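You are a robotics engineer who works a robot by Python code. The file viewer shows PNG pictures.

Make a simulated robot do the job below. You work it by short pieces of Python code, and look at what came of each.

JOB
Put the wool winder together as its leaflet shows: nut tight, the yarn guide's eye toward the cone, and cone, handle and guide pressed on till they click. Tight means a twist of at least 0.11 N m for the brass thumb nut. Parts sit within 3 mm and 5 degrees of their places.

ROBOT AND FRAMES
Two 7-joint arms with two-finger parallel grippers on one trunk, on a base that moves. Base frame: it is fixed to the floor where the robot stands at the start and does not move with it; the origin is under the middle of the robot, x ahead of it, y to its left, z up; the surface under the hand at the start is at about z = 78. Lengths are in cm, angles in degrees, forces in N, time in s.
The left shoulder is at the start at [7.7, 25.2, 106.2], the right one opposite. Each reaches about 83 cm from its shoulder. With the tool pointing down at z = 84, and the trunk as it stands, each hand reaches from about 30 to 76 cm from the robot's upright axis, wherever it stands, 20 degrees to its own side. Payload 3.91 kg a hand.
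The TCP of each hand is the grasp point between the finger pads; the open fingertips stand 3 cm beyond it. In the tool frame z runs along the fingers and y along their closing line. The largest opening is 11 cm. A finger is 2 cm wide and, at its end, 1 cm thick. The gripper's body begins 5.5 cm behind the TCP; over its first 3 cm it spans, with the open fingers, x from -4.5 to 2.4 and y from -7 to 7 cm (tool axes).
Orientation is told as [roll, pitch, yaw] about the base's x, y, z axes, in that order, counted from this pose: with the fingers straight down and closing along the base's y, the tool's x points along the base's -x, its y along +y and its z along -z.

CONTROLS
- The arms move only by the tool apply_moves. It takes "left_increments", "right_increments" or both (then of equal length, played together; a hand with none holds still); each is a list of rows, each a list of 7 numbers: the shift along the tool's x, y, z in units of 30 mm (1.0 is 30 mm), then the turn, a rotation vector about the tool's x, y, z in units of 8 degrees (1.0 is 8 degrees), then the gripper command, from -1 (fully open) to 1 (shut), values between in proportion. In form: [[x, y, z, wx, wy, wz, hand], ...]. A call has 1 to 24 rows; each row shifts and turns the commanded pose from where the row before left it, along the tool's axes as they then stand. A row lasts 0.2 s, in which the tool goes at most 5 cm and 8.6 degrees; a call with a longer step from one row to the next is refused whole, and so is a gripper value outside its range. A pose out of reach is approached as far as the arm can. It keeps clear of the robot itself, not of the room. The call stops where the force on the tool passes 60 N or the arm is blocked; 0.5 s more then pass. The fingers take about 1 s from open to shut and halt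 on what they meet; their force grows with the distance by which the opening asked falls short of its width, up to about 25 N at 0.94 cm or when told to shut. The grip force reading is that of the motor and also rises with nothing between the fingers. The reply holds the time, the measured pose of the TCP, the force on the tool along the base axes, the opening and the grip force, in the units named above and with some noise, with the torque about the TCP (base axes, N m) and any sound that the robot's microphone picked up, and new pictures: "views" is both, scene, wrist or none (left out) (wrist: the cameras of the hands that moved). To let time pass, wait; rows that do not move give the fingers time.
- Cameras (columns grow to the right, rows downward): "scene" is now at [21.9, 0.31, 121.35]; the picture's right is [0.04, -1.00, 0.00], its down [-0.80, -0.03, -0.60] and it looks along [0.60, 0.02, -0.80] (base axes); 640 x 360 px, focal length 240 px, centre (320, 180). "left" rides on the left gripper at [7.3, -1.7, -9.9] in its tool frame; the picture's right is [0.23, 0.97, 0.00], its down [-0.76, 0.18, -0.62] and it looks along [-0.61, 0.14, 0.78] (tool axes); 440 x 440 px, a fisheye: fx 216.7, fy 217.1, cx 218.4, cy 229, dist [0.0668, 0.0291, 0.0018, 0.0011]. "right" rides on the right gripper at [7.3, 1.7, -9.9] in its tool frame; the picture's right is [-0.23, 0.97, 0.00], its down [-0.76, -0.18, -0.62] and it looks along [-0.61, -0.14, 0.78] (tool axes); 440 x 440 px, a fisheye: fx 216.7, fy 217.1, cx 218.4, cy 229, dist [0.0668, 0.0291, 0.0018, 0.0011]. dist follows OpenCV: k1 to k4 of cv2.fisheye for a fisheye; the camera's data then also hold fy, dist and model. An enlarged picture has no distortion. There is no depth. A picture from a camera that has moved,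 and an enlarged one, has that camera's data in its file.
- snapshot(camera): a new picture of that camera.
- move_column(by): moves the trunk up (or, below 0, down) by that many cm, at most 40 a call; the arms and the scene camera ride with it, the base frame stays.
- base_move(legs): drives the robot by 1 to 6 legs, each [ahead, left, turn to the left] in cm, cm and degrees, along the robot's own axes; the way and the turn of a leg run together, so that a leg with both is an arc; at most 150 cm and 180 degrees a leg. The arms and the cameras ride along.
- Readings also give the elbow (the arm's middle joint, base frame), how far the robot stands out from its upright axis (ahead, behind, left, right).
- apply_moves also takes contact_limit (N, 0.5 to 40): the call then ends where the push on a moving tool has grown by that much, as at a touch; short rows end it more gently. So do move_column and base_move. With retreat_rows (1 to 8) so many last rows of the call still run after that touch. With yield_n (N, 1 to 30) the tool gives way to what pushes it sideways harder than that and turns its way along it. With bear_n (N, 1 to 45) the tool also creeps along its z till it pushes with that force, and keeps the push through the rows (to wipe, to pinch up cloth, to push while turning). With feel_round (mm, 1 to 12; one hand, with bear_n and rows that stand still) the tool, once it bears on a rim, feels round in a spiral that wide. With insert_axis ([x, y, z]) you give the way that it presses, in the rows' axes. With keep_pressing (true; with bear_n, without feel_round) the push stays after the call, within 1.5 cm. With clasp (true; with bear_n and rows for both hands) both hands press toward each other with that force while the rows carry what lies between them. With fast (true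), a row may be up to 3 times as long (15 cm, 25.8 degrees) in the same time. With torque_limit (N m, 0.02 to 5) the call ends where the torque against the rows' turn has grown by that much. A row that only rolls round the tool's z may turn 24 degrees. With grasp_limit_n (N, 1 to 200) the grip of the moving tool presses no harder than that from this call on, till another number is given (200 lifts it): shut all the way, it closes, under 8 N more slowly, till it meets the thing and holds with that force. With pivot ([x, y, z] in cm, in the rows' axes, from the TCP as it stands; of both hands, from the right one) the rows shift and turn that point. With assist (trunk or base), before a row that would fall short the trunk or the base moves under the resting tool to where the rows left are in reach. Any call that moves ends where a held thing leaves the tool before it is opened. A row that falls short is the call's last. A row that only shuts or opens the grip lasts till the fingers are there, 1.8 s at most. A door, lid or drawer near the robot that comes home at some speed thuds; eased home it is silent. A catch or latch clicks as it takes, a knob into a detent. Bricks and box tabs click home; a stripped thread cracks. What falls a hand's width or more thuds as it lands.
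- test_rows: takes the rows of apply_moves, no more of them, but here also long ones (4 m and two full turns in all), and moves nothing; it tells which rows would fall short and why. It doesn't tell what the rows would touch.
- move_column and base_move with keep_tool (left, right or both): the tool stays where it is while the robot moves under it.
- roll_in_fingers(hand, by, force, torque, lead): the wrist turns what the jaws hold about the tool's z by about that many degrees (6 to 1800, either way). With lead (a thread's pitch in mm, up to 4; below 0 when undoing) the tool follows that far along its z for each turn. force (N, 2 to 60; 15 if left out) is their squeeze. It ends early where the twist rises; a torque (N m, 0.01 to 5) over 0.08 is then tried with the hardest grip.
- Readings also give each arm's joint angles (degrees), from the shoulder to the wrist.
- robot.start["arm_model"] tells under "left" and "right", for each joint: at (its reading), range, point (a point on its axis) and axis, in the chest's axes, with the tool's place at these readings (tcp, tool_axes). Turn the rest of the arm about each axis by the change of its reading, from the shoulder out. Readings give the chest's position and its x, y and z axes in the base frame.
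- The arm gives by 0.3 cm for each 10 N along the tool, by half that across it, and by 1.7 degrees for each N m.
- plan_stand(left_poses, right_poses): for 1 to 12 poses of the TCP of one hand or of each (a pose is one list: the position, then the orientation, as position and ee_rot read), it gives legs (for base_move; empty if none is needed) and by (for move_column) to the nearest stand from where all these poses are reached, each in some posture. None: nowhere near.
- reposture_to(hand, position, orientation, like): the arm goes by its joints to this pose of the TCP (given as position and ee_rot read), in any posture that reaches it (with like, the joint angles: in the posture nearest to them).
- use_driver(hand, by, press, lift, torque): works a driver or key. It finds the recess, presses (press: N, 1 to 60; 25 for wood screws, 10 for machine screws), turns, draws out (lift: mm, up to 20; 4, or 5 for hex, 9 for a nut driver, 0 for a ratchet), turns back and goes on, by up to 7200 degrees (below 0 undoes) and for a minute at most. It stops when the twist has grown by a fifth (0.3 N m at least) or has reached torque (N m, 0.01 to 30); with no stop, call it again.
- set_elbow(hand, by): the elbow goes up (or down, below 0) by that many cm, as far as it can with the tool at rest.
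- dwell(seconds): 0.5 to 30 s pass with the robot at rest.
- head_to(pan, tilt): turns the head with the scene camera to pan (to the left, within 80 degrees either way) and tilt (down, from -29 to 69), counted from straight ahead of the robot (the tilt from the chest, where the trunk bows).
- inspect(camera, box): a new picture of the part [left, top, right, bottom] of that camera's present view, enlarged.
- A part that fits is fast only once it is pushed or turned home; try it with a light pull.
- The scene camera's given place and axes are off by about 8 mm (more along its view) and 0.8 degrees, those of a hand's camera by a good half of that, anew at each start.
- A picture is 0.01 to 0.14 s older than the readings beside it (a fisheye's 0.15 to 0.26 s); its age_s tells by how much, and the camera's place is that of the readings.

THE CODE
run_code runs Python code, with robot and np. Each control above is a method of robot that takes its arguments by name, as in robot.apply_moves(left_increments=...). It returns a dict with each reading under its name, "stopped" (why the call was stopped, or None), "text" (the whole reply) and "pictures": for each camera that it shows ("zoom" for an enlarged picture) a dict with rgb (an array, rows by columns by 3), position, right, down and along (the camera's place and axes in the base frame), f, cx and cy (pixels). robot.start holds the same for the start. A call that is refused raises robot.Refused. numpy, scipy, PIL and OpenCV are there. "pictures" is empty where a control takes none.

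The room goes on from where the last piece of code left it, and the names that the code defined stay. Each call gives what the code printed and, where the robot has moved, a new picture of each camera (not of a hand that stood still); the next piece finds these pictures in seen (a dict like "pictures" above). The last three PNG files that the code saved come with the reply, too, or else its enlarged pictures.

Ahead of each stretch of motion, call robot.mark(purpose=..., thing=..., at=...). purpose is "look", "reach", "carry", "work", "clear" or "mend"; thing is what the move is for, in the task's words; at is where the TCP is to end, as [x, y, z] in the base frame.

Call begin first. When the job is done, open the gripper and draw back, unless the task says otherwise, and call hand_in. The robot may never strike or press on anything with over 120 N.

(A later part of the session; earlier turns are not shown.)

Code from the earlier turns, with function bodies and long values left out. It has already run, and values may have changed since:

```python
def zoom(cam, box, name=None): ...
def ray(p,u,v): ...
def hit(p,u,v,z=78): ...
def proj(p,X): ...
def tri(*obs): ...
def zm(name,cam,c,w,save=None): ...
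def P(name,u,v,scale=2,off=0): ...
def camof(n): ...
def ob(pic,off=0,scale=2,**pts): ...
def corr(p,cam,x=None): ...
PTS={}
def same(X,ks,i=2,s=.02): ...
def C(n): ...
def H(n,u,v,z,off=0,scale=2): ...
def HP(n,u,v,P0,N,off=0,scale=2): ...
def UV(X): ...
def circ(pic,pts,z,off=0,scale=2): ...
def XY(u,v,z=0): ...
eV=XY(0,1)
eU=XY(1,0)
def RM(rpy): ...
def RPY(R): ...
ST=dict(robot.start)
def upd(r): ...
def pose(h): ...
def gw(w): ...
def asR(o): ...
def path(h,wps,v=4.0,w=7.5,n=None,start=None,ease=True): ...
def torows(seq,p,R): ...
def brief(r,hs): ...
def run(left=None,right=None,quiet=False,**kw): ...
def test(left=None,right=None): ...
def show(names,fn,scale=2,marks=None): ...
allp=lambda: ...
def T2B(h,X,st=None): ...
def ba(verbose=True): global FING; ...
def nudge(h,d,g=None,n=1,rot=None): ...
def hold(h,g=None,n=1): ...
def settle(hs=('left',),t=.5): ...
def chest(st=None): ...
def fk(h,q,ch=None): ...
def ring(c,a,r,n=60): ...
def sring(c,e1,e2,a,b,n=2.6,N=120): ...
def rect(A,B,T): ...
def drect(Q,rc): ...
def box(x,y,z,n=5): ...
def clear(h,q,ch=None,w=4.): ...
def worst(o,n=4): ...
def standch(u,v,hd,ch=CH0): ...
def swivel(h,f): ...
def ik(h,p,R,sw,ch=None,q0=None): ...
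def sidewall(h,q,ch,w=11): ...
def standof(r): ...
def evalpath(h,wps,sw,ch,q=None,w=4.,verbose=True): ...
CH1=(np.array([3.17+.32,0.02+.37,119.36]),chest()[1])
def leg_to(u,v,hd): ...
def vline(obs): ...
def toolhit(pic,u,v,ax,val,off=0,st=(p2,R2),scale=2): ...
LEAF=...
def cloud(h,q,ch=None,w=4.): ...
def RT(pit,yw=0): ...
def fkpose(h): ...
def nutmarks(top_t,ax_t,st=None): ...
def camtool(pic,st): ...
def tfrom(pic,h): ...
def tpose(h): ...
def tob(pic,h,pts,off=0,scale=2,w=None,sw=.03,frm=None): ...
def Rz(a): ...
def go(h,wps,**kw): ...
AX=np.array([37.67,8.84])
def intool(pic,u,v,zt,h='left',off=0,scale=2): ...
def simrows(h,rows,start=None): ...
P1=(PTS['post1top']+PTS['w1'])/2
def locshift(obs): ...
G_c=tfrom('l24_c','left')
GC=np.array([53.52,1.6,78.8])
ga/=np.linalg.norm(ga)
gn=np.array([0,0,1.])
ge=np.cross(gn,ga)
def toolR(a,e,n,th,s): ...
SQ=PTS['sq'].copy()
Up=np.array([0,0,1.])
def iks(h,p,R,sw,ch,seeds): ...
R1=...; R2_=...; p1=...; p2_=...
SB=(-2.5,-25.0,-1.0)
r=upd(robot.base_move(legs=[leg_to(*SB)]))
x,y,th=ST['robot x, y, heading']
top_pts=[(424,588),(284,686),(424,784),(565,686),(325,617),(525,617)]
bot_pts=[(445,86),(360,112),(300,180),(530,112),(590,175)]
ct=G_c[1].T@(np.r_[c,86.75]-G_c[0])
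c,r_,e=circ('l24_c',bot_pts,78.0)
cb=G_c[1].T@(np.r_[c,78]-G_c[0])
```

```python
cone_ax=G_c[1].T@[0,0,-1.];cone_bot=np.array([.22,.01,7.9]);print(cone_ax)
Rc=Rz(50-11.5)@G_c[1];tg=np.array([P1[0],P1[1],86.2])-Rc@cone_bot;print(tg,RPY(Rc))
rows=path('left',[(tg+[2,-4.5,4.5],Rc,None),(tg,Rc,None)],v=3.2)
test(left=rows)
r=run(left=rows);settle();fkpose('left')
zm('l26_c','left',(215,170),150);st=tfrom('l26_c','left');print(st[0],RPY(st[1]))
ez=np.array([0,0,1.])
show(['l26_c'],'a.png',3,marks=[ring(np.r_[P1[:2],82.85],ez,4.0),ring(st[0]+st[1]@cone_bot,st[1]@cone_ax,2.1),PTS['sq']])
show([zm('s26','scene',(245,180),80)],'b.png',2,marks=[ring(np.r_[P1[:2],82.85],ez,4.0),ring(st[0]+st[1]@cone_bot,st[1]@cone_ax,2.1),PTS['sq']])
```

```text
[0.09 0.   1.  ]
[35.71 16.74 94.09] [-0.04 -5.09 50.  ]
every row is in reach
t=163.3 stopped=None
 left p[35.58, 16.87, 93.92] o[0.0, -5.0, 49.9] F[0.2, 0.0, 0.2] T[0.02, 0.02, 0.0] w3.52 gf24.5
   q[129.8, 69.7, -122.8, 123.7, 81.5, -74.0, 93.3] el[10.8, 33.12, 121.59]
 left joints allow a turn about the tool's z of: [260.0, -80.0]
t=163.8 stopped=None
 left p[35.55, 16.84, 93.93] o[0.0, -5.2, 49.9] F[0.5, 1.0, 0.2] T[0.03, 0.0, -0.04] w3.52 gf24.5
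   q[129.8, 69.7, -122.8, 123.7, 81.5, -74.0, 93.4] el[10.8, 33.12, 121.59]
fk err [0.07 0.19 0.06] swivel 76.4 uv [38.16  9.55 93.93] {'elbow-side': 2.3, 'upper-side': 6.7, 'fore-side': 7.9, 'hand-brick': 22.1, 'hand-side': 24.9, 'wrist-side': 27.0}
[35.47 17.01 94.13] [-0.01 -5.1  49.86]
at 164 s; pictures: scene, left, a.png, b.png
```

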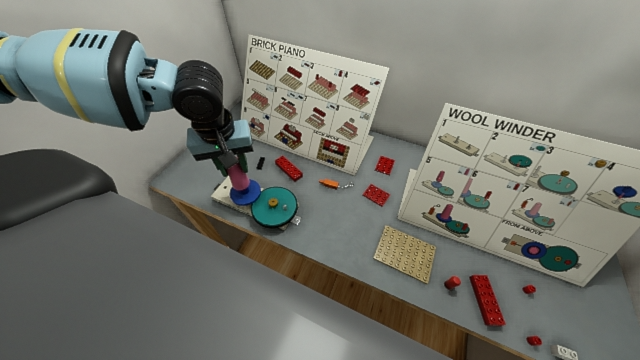

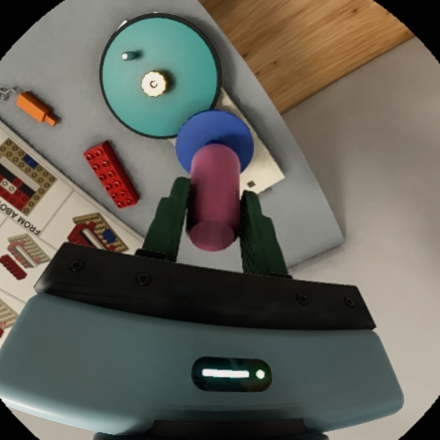

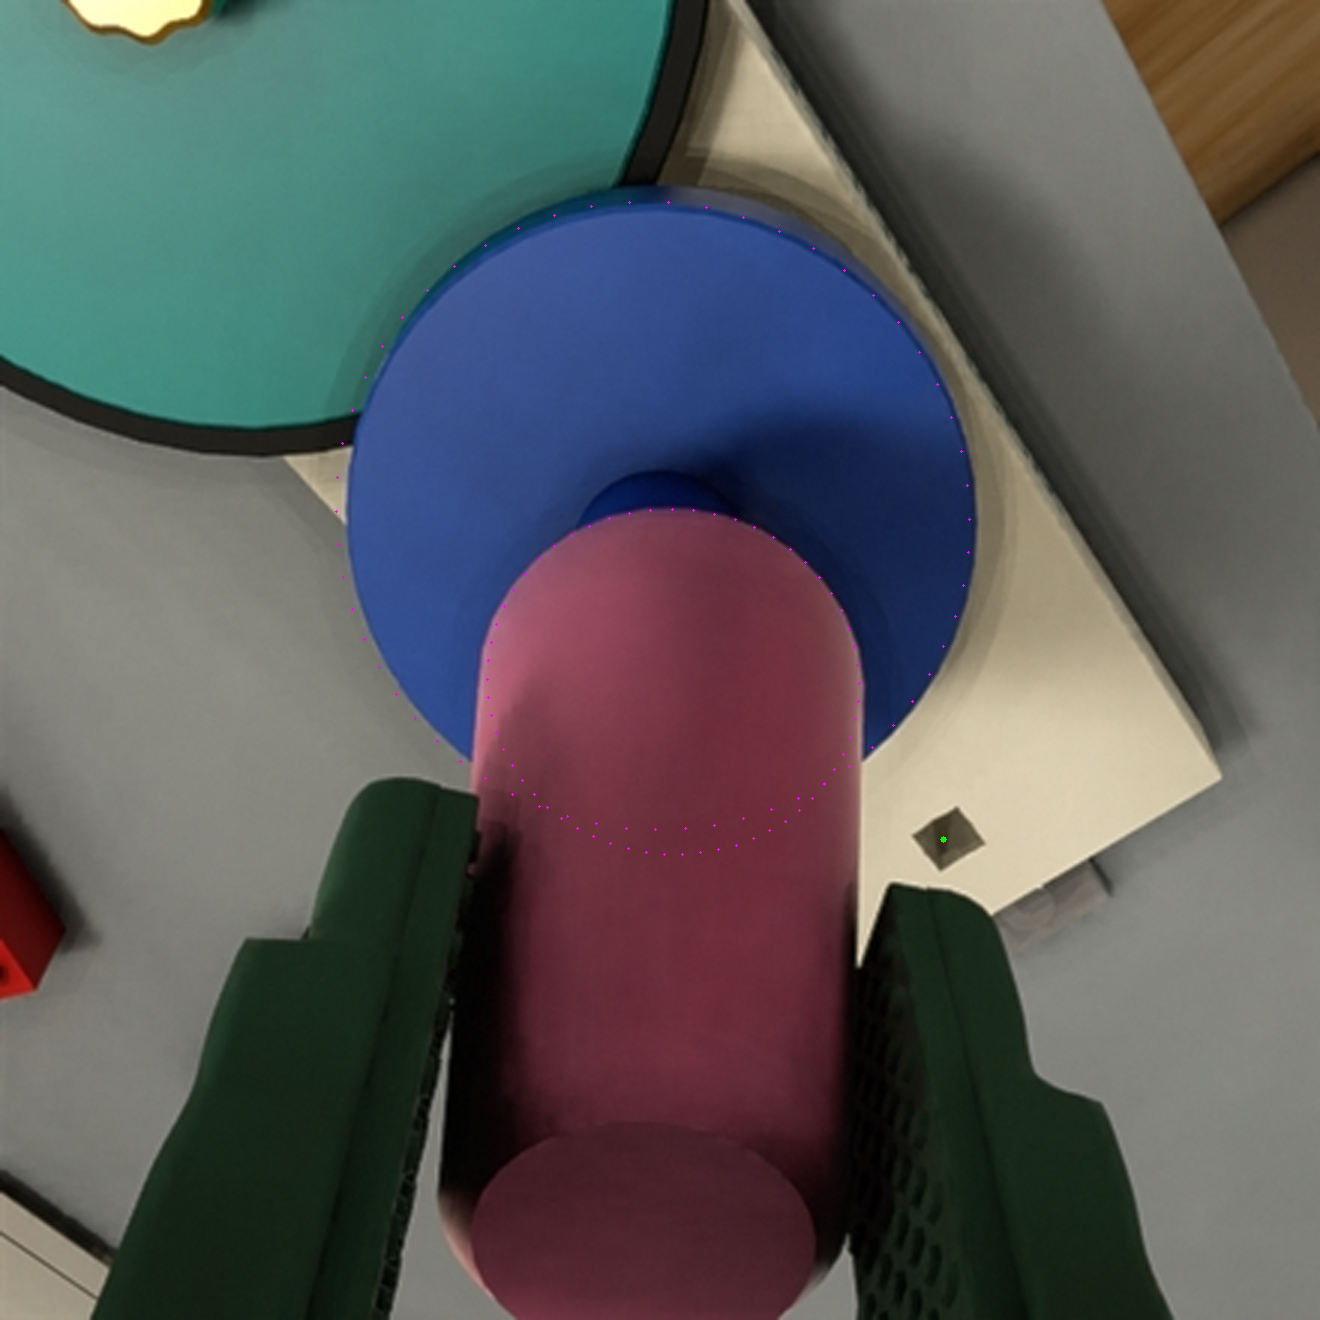

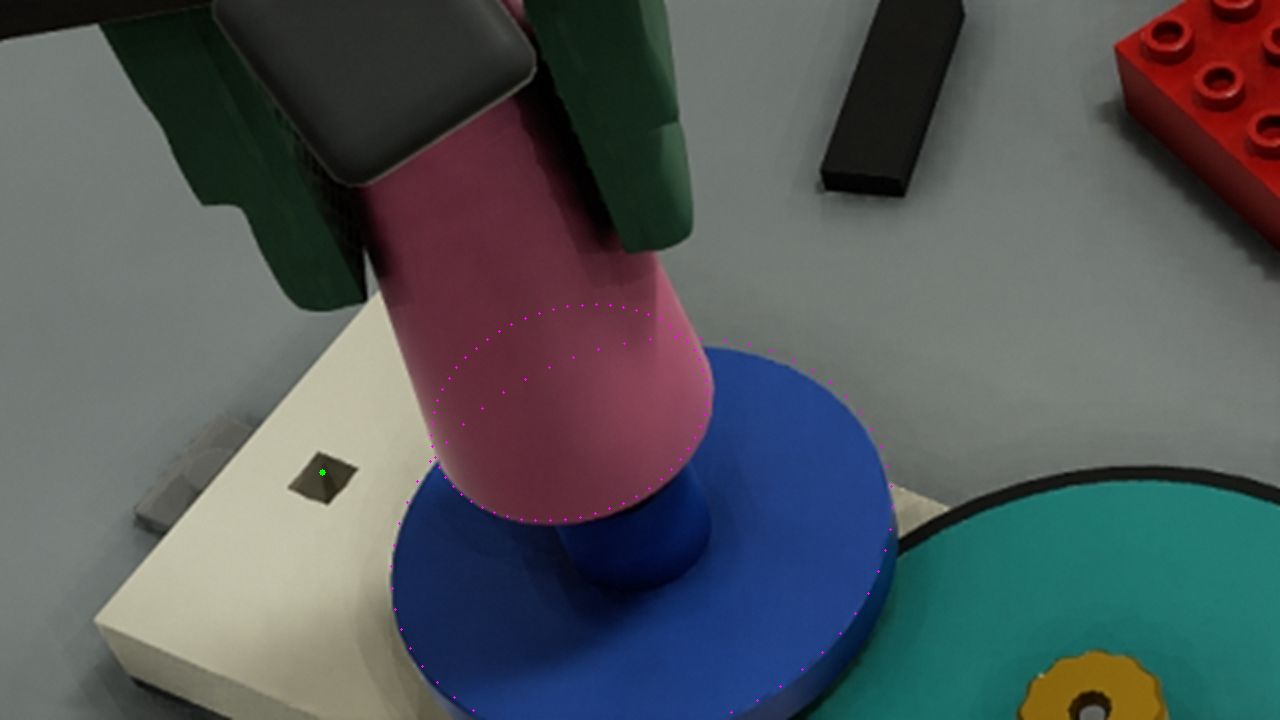

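```python
c,r_,e=circ('l26_c',[(660,204),(347,520),(976,520),(440,290),(880,292),(400,678),(925,690)],82.85,scale=3);print(c,r_,e)
bot=st[0]+st[1]@cone_bot;d=np.r_[c-bot[:2],0];print(bot,d)
robot.mark(purpose='work',thing='cone',at=[35.7,16.8,90.7])
rows=nudge('left',d+[0,0,-.6],n=1)+nudge('left',[0,0,-3.0],n=7)
r=run(left=rows,contact_limit=6)
zm('l27_c','left',(215,185),150);st=tfrom('l27_c','left');print(st[0],RPY(st[1]),'cone bottom',st[0]+st[1]@cone_bot)
show(['l27_c'],'a.png',2,marks=[ring(np.r_[P1[:2],82.85],ez,4.0),ring(st[0]+st[1]@cone_bot,st[1]@cone_ax,2.1)])
```

```text
[35.89 17.14] 3.961 [-0.02  0.02 -0.   -0.    0.01 -0.02  0.  ]
[35.77 17.38 86.24] [ 0.12 -0.24  0.  ]
t=165.2 stopped=stopped in row 4 (left hand): the force on the tool changed by as much as was asked; the commanded pose now lies on the row's line, as far along as the tool got
 left p[35.87, 16.61, 92.81] o[0.0, -5.2, 49.9] F[0.0, -0.2, 0.5] T[0.02, -0.01, 0.01] w3.52 gf24.8
   q[127.8, 68.5, -122.9, 123.0, 80.2, -72.5, 94.4] el[11.25, 32.97, 121.48]
 left joints allow a turn about the tool's z of: [260.0, -70.0]
 stopped in row 4 (left hand): the force on the tool changed by as much as was asked; the commanded pose now lies on the row's line, as far along as the tool got
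[35.77 16.74 92.83] [ 0.06 -5.15 49.93] cone bottom [36.07 17.13 84.94]
at 165 s; pictures: scene, left, a.png
```

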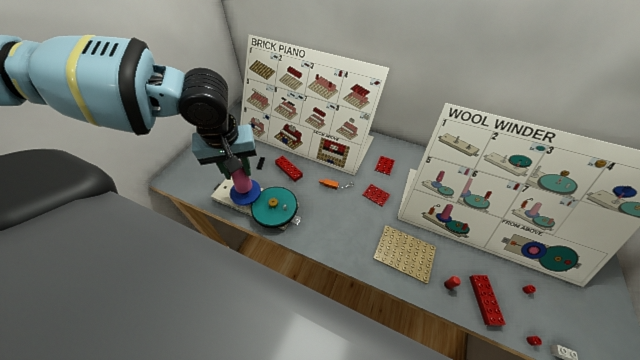

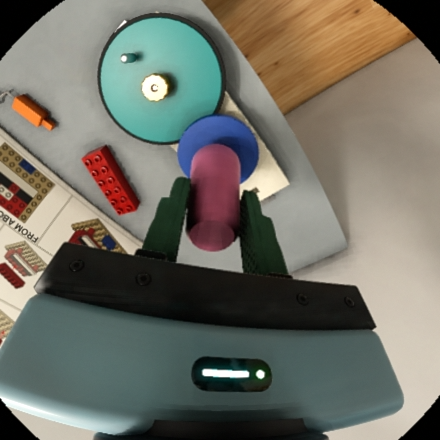

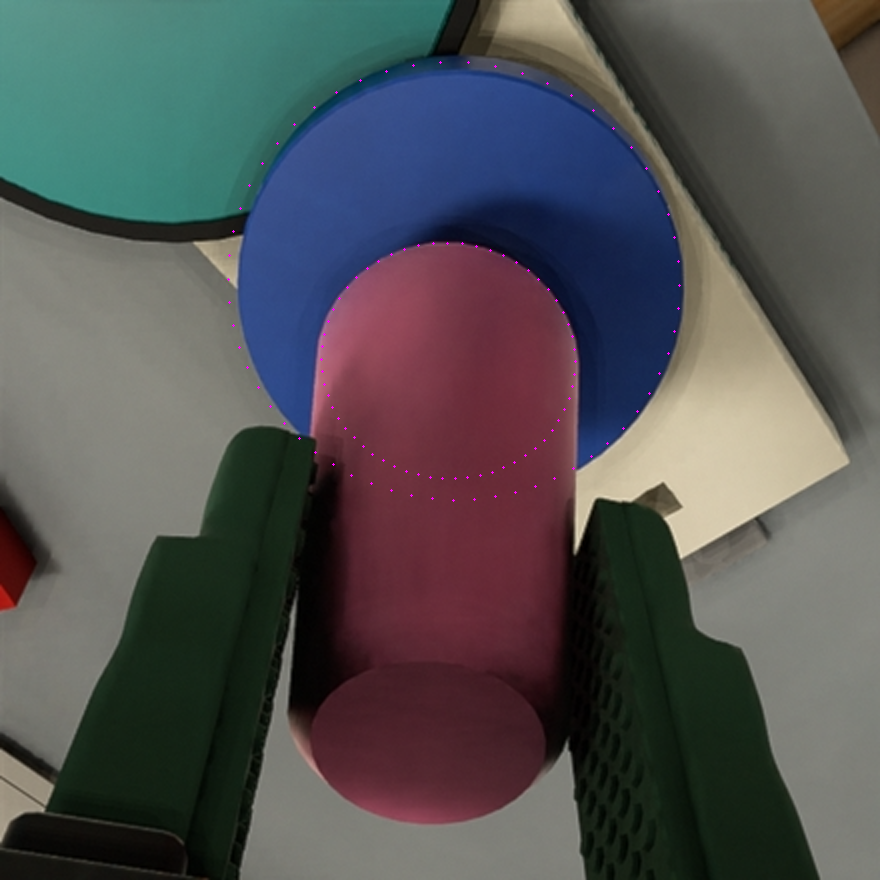

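```python
c,r_,e=circ('l27_c',[(462,68),(238,290),(684,290),(300,138),(620,135),(275,403),(640,418)],82.85);print(c,r_,e)
bot=st[0]+st[1]@cone_bot;d=np.r_[c-bot[:2],0];print(bot,d)
show([zm('s27','scene',(245,185),70)],'b.png',2,marks=[ring(np.r_[P1[:2],82.85],ez,3.97),ring(bot,st[1]@cone_ax,2.1)])
```

```text
[35.93 17.25] 3.969 [ 0.03  0.01 -0.02 -0.02 -0.   -0.    0.01]
[36.07 17.13 84.94] [-0.15  0.12  0.  ]
at 165 s; pictures: b.png
```

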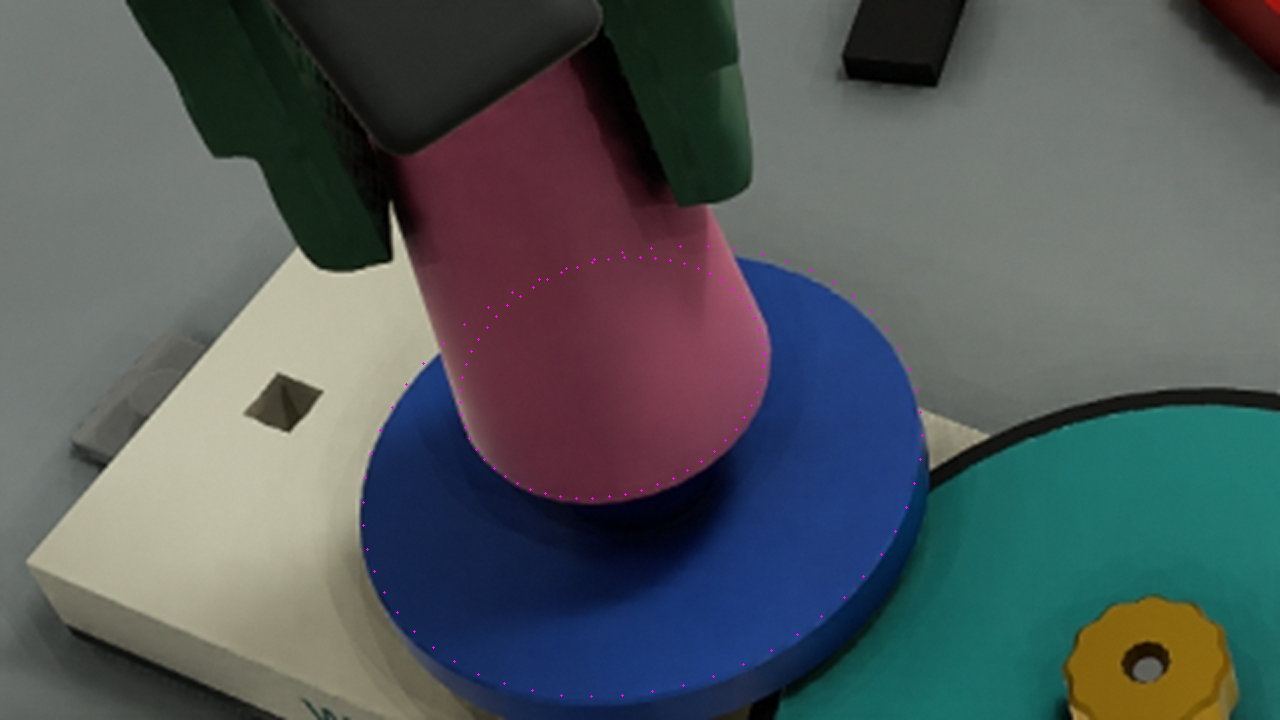

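```python
rows=nudge('left',d+[0,0,.08],n=1)+hold('left')+nudge('left',[0,0,-2.3],n=8)
r=run(left=rows,contact_limit=6)
zm('l28_c','left',(215,185),150);st=tfrom('l28_c','left');print(st[0],RPY(st[1]),'cone bottom',st[0]+st[1]@cone_bot)
show(['l28_c'],'a.png',2,marks=[ring(np.r_[P1[:2],82.85],ez,4.0),ring(st[0]+st[1]@cone_bot,st[1]@cone_ax,2.1)])
```

```text
t=166.6 stopped=stopped in row 5 (left hand): the force on the tool changed by as much as was asked; the commanded pose now lies on the row's line, as far along as the tool got
 left p[35.79, 16.68, 92.8] o[0.0, -5.2, 49.9] F[0.5, -0.1, -0.2] T[0.03, 0.0, -0.01] w3.52 gf24.4
   q[127.6, 68.7, -122.6, 123.1, 80.1, -72.6, 94.3] el[11.14, 33.04, 121.31]
 left joints allow a turn about the tool's z of: [260.0, -70.0]
 stopped in row 5 (left hand): the force on the tool changed by as much as was asked; the commanded pose now lies on the row's line, as far along as the tool got
[35.69 16.71 92.89] [ 0.03 -5.02 49.91] cone bottom [35.98 17.09 85.  ]
at 167 s; pictures: scene, a.png
```

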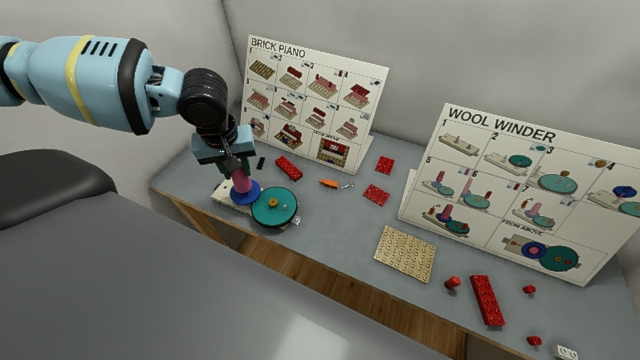

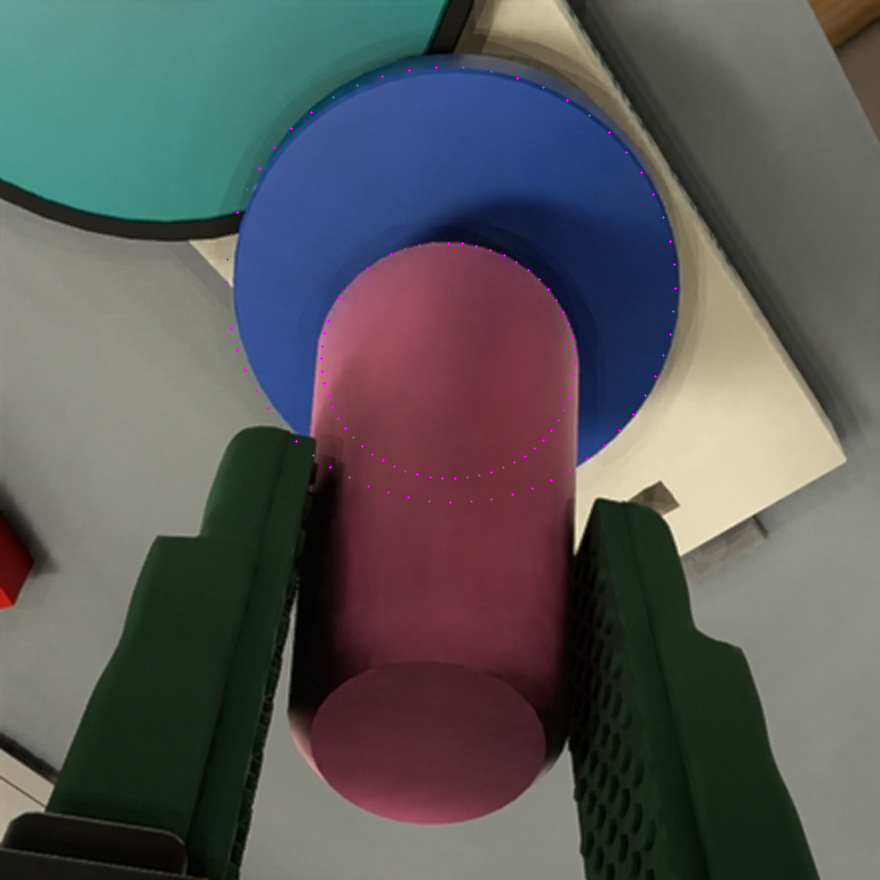

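```python
r=run(left=hold('left',n=2),bear_n=25,feel_round=3,insert_axis=[float(x) for x in cone_ax])
zm('l29_c','left',(215,185),150);st=tfrom('l29_c','left');print(st[0],RPY(st[1]),'cone bottom',st[0]+st[1]@cone_bot)
show(['l29_c'],'a.png',2,marks=[ring(np.r_[P1[:2],82.85],ez,4.0),ring(st[0]+st[1]@cone_bot,st[1]@cone_ax,2.1)])
show([zm('s29','scene',(245,185),70)],'b.png',2,marks=[ring(np.r_[P1[:2],82.85],ez,3.97),ring(np.r_[P1[:2],82.85],ez,2.1)])
```

```text
t=172.2 stopped=stopped in row 2 (left hand): it sank and bears again, or is held from two sides; the commanded pose is now the measured one
 left p[35.75, 16.74, 90.63] o[-0.5, -5.9, 49.9] F[-1.3, 0.4, 1.3] T[0.01, 0.04, -0.02] w3.52 gf25.4
   q[123.5, 68.7, -122.2, 122.7, 76.1, -70.1, 95.5] el[11.3, 32.91, 120.17]
 left joints allow a turn about the tool's z of: [270.0, -70.0]
 the left tool went since the first touch: [-0.04, 0.14, -2.22]
 heard: snap
 stopped in row 2 (left hand): it sank and bears again, or is held from two sides; the commanded pose is now the measured one
[35.71 16.79 90.62] [-0.53 -5.89 49.92] cone bottom [36.14 17.2  82.73]
at 172 s; pictures: scene, left, a.png, b.png
```

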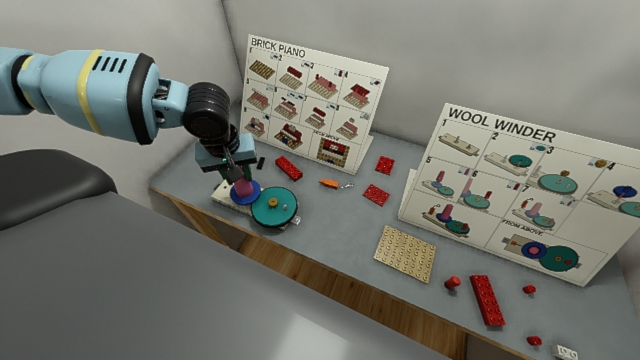

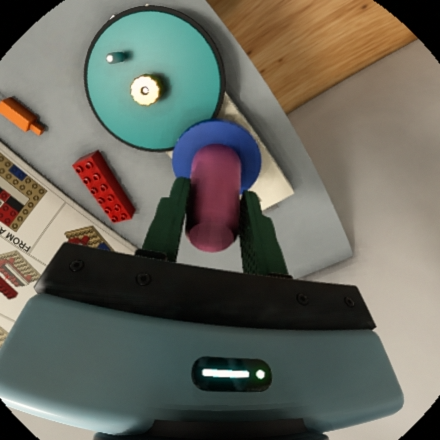

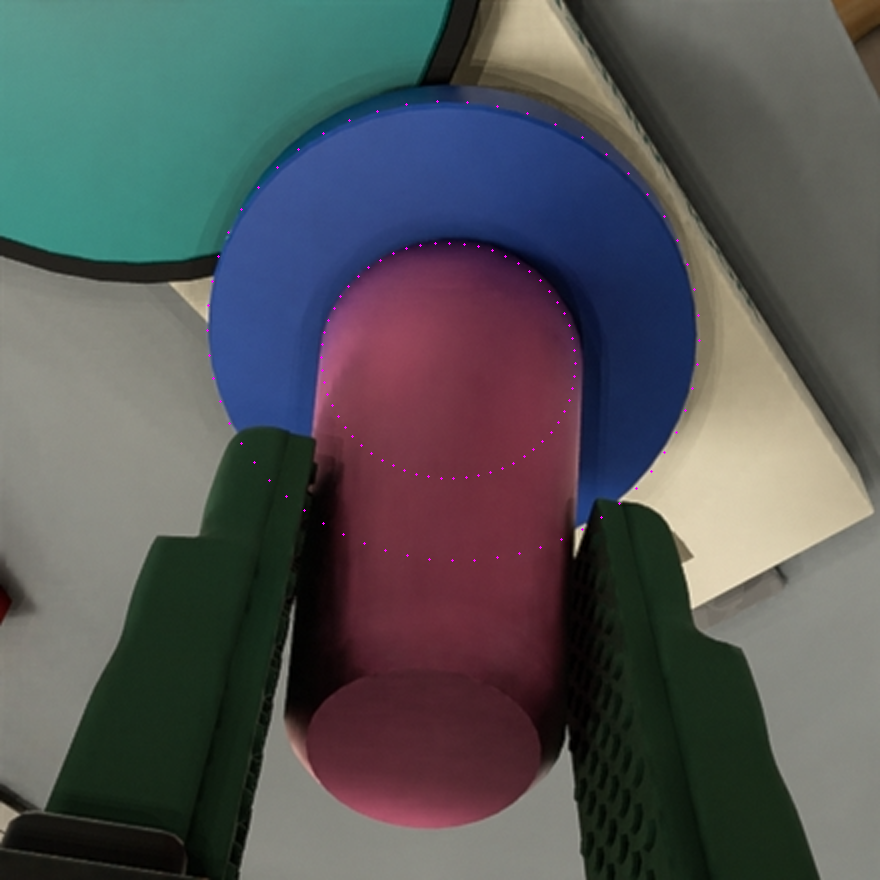

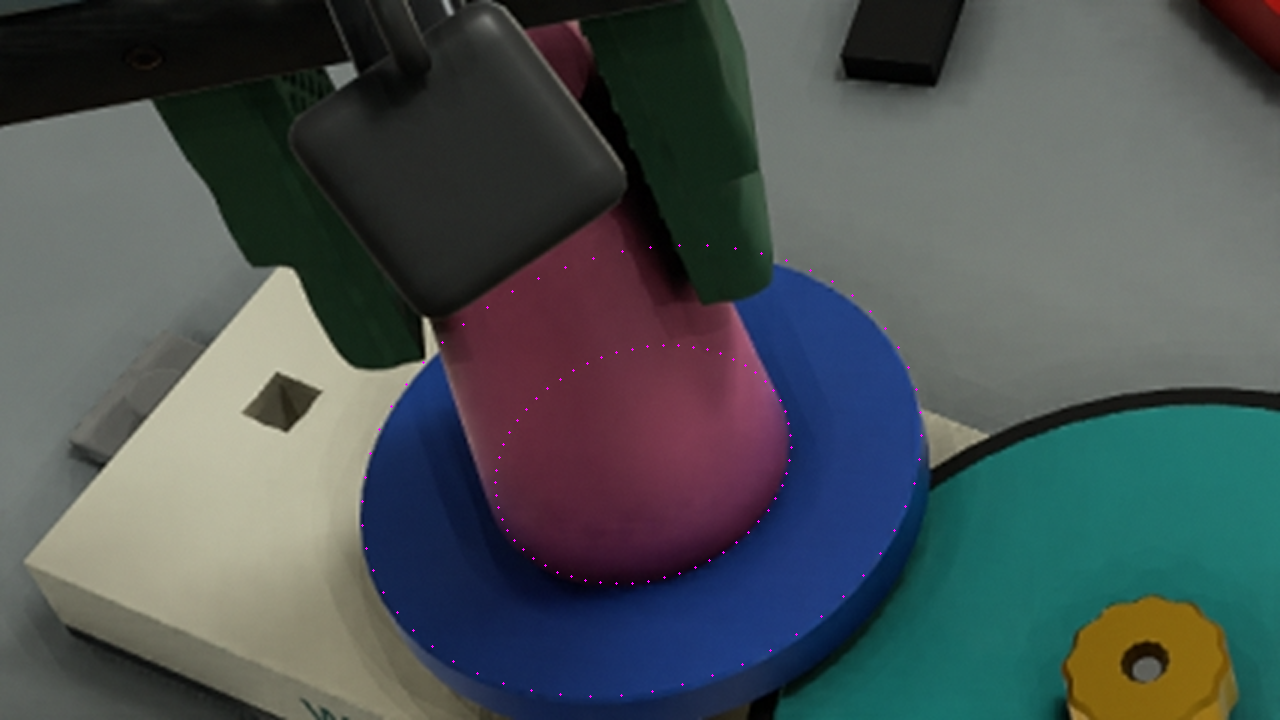

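```python
HD=np.array([46.2,-35.17,82.2])
p,R=pose('left')
for pit in(0,8):
    Rh=Rz(60)@RM([0,pit,0]);g=np.array([HD[0],HD[1],81.2])-1.7*Rh[:,2]
    rows=path('left',[(p+[0,0,3],None,gw(5.4)),(p+[.6,-1.6,5.8],None,None),([41,-12,95],Rz(55)@RM([0,pit/2,0]),gw(4.6)),(g+[0,0,4],Rh,gw(4.0)),(g,Rh,None)],start=(p,R,gw(5.2)),v=4)
    print(pit,len(rows));test(left=rows)
    q,e=ik('left',g,Rh,72,None,[105,-20,-115,60,95,-65,130]);print(q.round(0),e,worst(clear('left',q),3))
```

```text
0 18
left hand would fall short: row 17, 18 (row 17: the arm would meet the robot's body; short by 2.6 cm and 0.0 degrees; no clear posture reaches the last pose from here; it does with the base -7.1 cm ahead and -7.1 to the left; it does with the tool turned by [-8.0, -13.0, 0.0] degrees about the base axes; with assist the robot looks for a place from which the rows are in reach)
[ 104.  -23. -116.   59.   96.  -67.  131.] 0.1686060352434784 {'hand-winder': 8.6, 'fore-strut': 12.9, 'hand-strut': 13.2}
8 18
every row is in reach
[ 104.  -20. -116.   59.  104.  -61.  126.] 1.5992609720594833e-14 {'hand-winder': 8.7, 'wrist-strut': 11.4, 'hand-strut': 12.0}
at 172 s; pictures: scene
```

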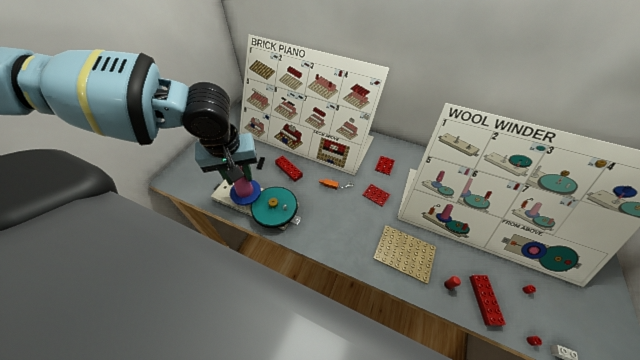

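```python
robot.mark(purpose='clear',thing='cone',at=[36.3,15.1,96.4])
Rh=Rz(60)@RM([0,10,0]);g=np.array([HD[0],HD[1],81.2])-1.7*Rh[:,2]
rows=path('left',[(p+[0,0,3],None,gw(5.4)),(p+[.6,-1.6,5.8],None,None),([41,-12,95],Rz(55)@RM([0,5,0]),gw(4.6)),(g+[0,0,4],Rh,gw(4.0))],start=(p,R,gw(5.2)),v=4)
pl=simrows('left',rows);print([np.round(a[0],1).tolist() for a in pl[:5]])
r=run(left=hold('left',gw(5.2)),quiet=True)
robot.mark(purpose='reach',thing='handle',at=[float(x) for x in g])
r=run(left=rows);settle();fkpose('left')
zm('l30_h','left',(215,175),120);st=tfrom('l30_h','left');print(st[0],RPY(st[1]))
show(['l30_h'],'a.png',2,marks=[HD,ring(np.r_[HD[:2],78],ez,.9)])
```

```text
[[35.8, 16.7, 92.6], [36.2, 15.5, 96.3], [36.9, 12.9, 96.4], [37.5, 9.7, 96.3], [38.1, 6.0, 96.2]]
t=176.7 stopped=None
 left p[46.43, -35.02, 86.79] o[-0.3, 10.1, 60.0] F[-0.2, 0.1, -0.2] T[0.01, -0.01, 0.02] w4.07 gf0.1
   q[103.4, -16.0, -105.8, 63.6, 97.4, -68.0, 127.6] el[35.42, -5.41, 114.04]
 left joints allow a turn about the tool's z of: [300.0, -40.0]
t=177.2 stopped=None
 left p[46.4, -35.03, 86.8] o[-0.3, 10.1, 60.0] F[0.1, -0.8, -0.5] T[-0.02, 0.03, 0.0] w4.07 gf0.1
   q[103.4, -16.0, -105.8, 63.8, 97.4, -67.9, 127.7] el[35.01, -5.18, 114.03]
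fk err [-0.08  0.03 -0.03] swivel 82.0 uv [ 38.64 -43.44  86.8 ] {'hand-winder': 10.1, 'hand-strut': 11.0, 'wrist-strut': 11.4, 'fore-strut': 13.2, 'wrist-winder': 15.2, 'fore-winder': 17.6}
[ 46.4  -34.98  86.82] [-0.14 10.1  60.05]
at 177 s; pictures: scene, left, a.png
```

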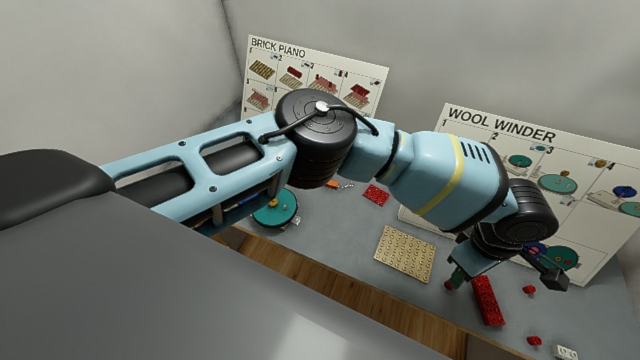

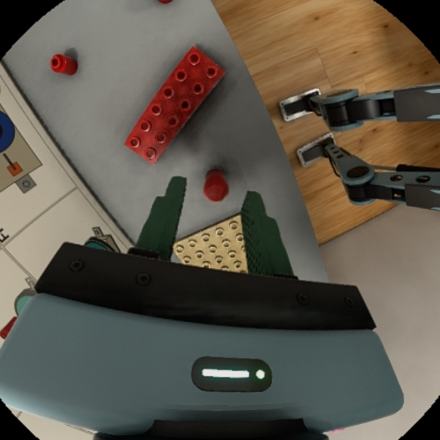

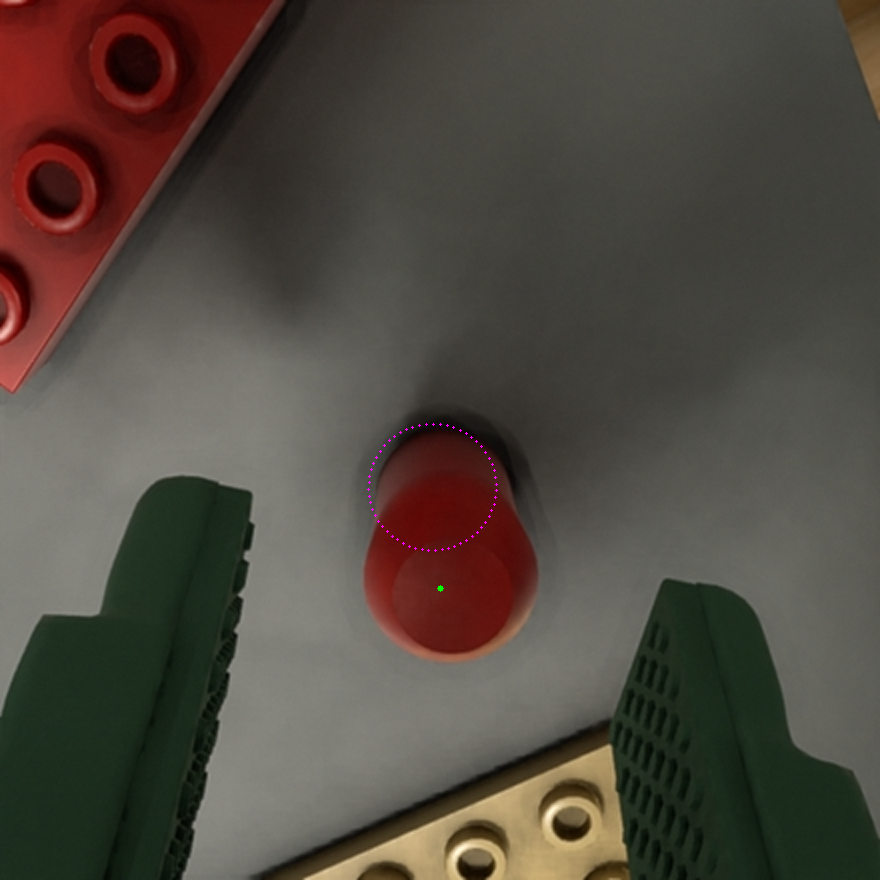

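```python
ht=H('l30_h',452,597,82.2);print(ht,circ('l30_h',[(452,540),(393,597),(452,654),(512,597)],82.2),circ('l30_h',[(364,580),(538,578),(452,662)],81.4))
g=np.array([ht[0],ht[1],81.2])-1.7*st[1][:,2];d=g-st[0];print(d)
rows=nudge('left',d*[.9,.9,.55],gw(3.6),n=2)+nudge('left',d*[.1,.1,.45],gw(3.1),n=2)+hold('left',gw(3.0))+hold('left',1.0)
r=run(left=rows)
zm('l31_h','left',(215,190),90);G_h=tfrom('l31_h','left');print(G_h[0],RPY(G_h[1]))
show(['l31_h'],'a.png',2,marks=[ht,ring(np.r_[ht[:2],78],ez,.9)])
```

```text
[ 46.09 -35.02  82.2 ] (array([ 46.09, -35.01]), np.float64(0.694), array([ 0., -0.,  0., -0.])) (array([ 46.1 , -34.94]), np.float64(1.057), array([0., 0., 0.]))
[-0.16  0.22 -3.95]
t=179.0 stopped=None
 left p[46.13, -34.67, 82.9] o[0.0, 10.1, 60.0] F[0.2, 0.4, -0.1] T[0.0, 0.0, 0.02] w1.89 gf25.1
   q[99.2, -16.7, -108.8, 60.6, 95.9, -64.9, 125.9] el[34.75, -5.86, 111.75]
 left joints allow a turn about the tool's z of: [290.0, -40.0]
[ 46.03 -34.67  82.92] [-0.04  9.92 60.04]
at 179 s; pictures: scene, left, a.png
```

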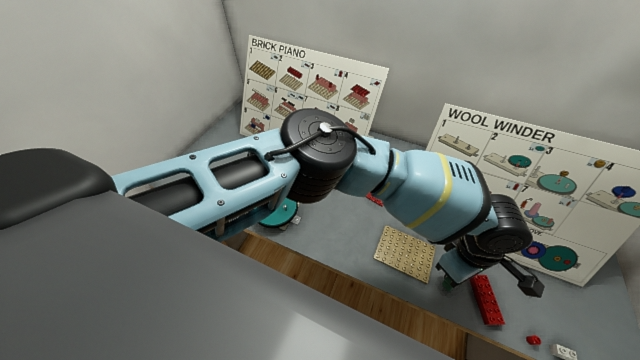

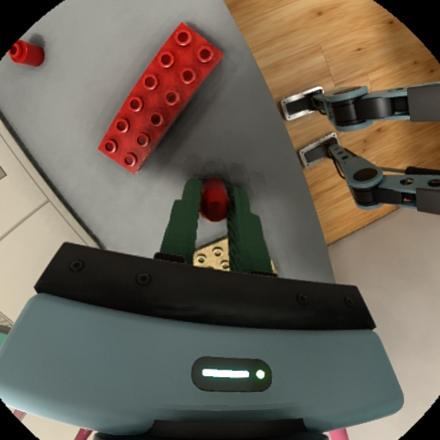

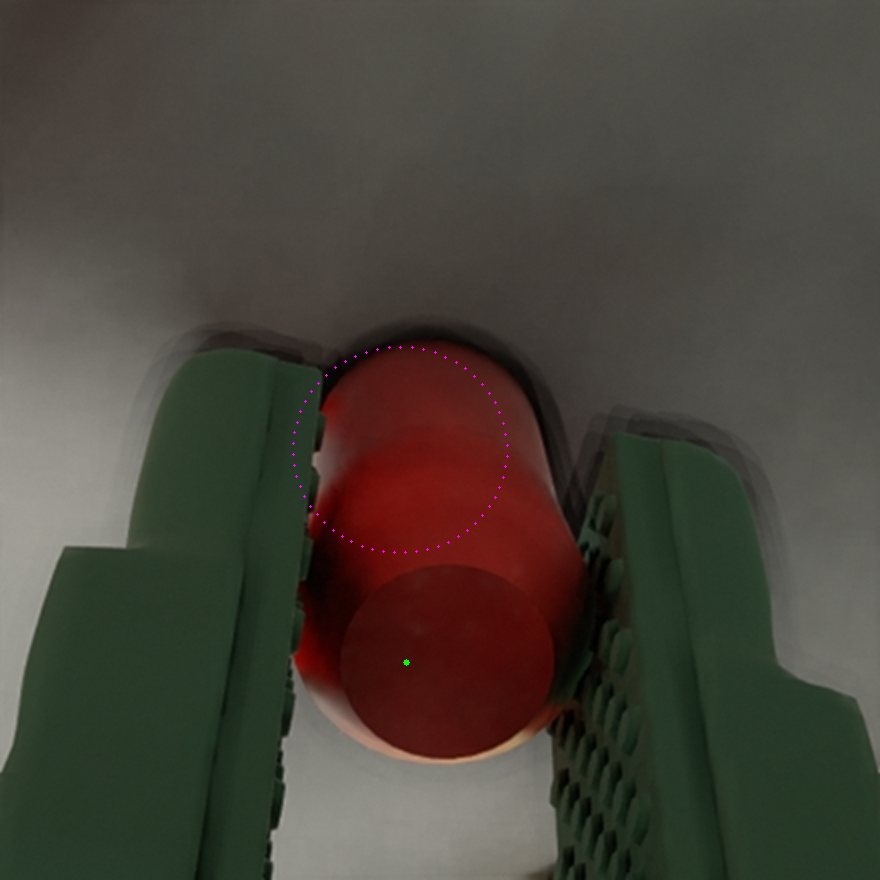

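```python
c,r_,e=circ('l31_h',[(447,565),(341,661),(447,757),(554,661)],82.2);h_top=G_h[1].T@(np.r_[c,82.2]-G_h[0]);print(h_top,r_)
c,r_,e=circ('l31_h',[(430,340),(370,358),(330,395),(490,358),(530,400)],78.02);hb=G_h[1].T@(np.r_[c,78.02]-G_h[0]);print(hb,r_,e)
h_ax=G_h[1].T@[0,0,-1.];print(h_ax,(hb-h_top)/np.linalg.norm(hb-h_top),h_top+4.2*h_ax)
h_bot=h_top+4.2*h_ax
PF=PTS['pinF'].copy()
Rp=Rz(30)@G_h[1];tg=np.array([PF[0],PF[1],85.3])-Rp@h_bot;print(tg,RPY(Rp))
p,R=pose('left')
rows=path('left',[(p+[-.2,.8,4],None,None),([42,-14,91.5],Rz(15)@G_h[1],None),(tg,Rp,None)],v=3.5)
print(len(rows));test(left=rows)
q,e=ik('left',tg-[0,0,3.7],Rp,80,None,[100,60,-100,125,70,-70,150]);print(q.round(0),e,worst(clear('left',q),2))
parts,f=cloud('left',q,w=2);X=np.vstack(list(parts.values()));X=X[X[:,2]<93];print('to cone',np.linalg.norm(X[:,:2]-P1[:2],axis=1).min())
```

```text
[0.19 0.04 0.76] 0.7
[-0.53  0.01  4.88] 0.959 [ 0.01 -0.01  0.   -0.   -0.  ]
[-0.17  0.    0.99] [-0.17 -0.01  0.98] [-0.53  0.05  4.9 ]
[38.36  5.88 90.22] [-0.04  9.92 90.04]
15
every row is in reach
[ 104.   56. -107.  116.   83.  -64.  140.] 2.0883300330814365e-12 {'elbow-side': 6.9, 'upper-side': 9.8}
to cone 5.923672901817926
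at 179 s; pictures: scene
```

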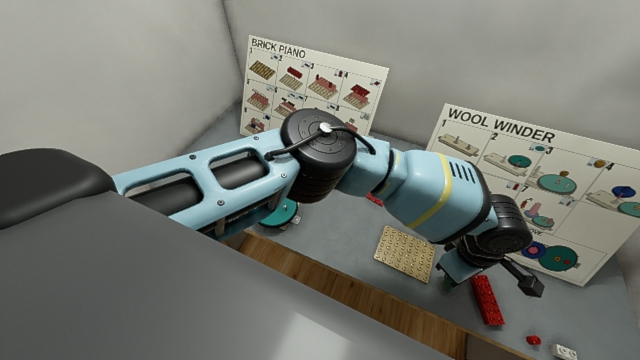

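```python
h_bot=np.array([-.53,.02,4.9]);tg=np.array([PF[0],PF[1],86.9])-Rp@h_bot
robot.mark(purpose='carry',thing='handle',at=[float(tg[0]),float(tg[1]),86.6])
rows=path('left',[(p+[-.2,.8,4],None,None),([42,-14,92],Rz(15)@G_h[1],None),(tg,Rp,None)],v=3.5)
r=run(left=rows);settle();fkpose('left')
zm('l32_h','left',(215,185),100);st=tfrom('l32_h','left');print(st[0],RPY(st[1]))
mk=[PF,ring(st[0]+st[1]@h_bot,st[1]@h_ax,.95),st[0]+st[1]@h_top,[*AX,83.15]]
show(['l32_h'],'a.png',3,marks=mk)
show([zm('s32','scene',(278,195),70)],'b.png',2,marks=mk)
```

```text
t=182.5 stopped=None
 left p[38.26, 5.78, 91.78] o[-0.1, 9.8, 89.8] F[-0.3, 0.7, -0.5] T[0.0, -0.01, 0.01] w1.89 gf24.6
   q[119.3, 56.5, -115.5, 119.8, 91.1, -63.8, 139.8] el[18.19, 30.58, 120.03]
 left joints allow a turn about the tool's z of: [310.0, -30.0]
t=183.0 stopped=None
 left p[38.26, 5.75, 91.77] o[-0.1, 9.8, 89.8] F[0.1, 1.0, 0.3] T[0.01, 0.01, 0.0] w1.89 gf25.2
   q[119.3, 56.5, -115.5, 119.8, 91.1, -63.8, 139.9] el[18.19, 30.58, 120.03]
fk err [-0.08  0.22 -0.05] swivel 75.7 uv [38.65 -1.86 91.77] {'elbow-side': 6.3, 'upper-side': 9.6, 'fore-side': 13.4, 'hand-brick': 20.8, 'wrist-brick': 26.6, 'hand-winder': 28.5}
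[38.11  5.85 91.73] [-0.07  9.87 89.76]
at 183 s; pictures: scene, left, a.png, b.png
```

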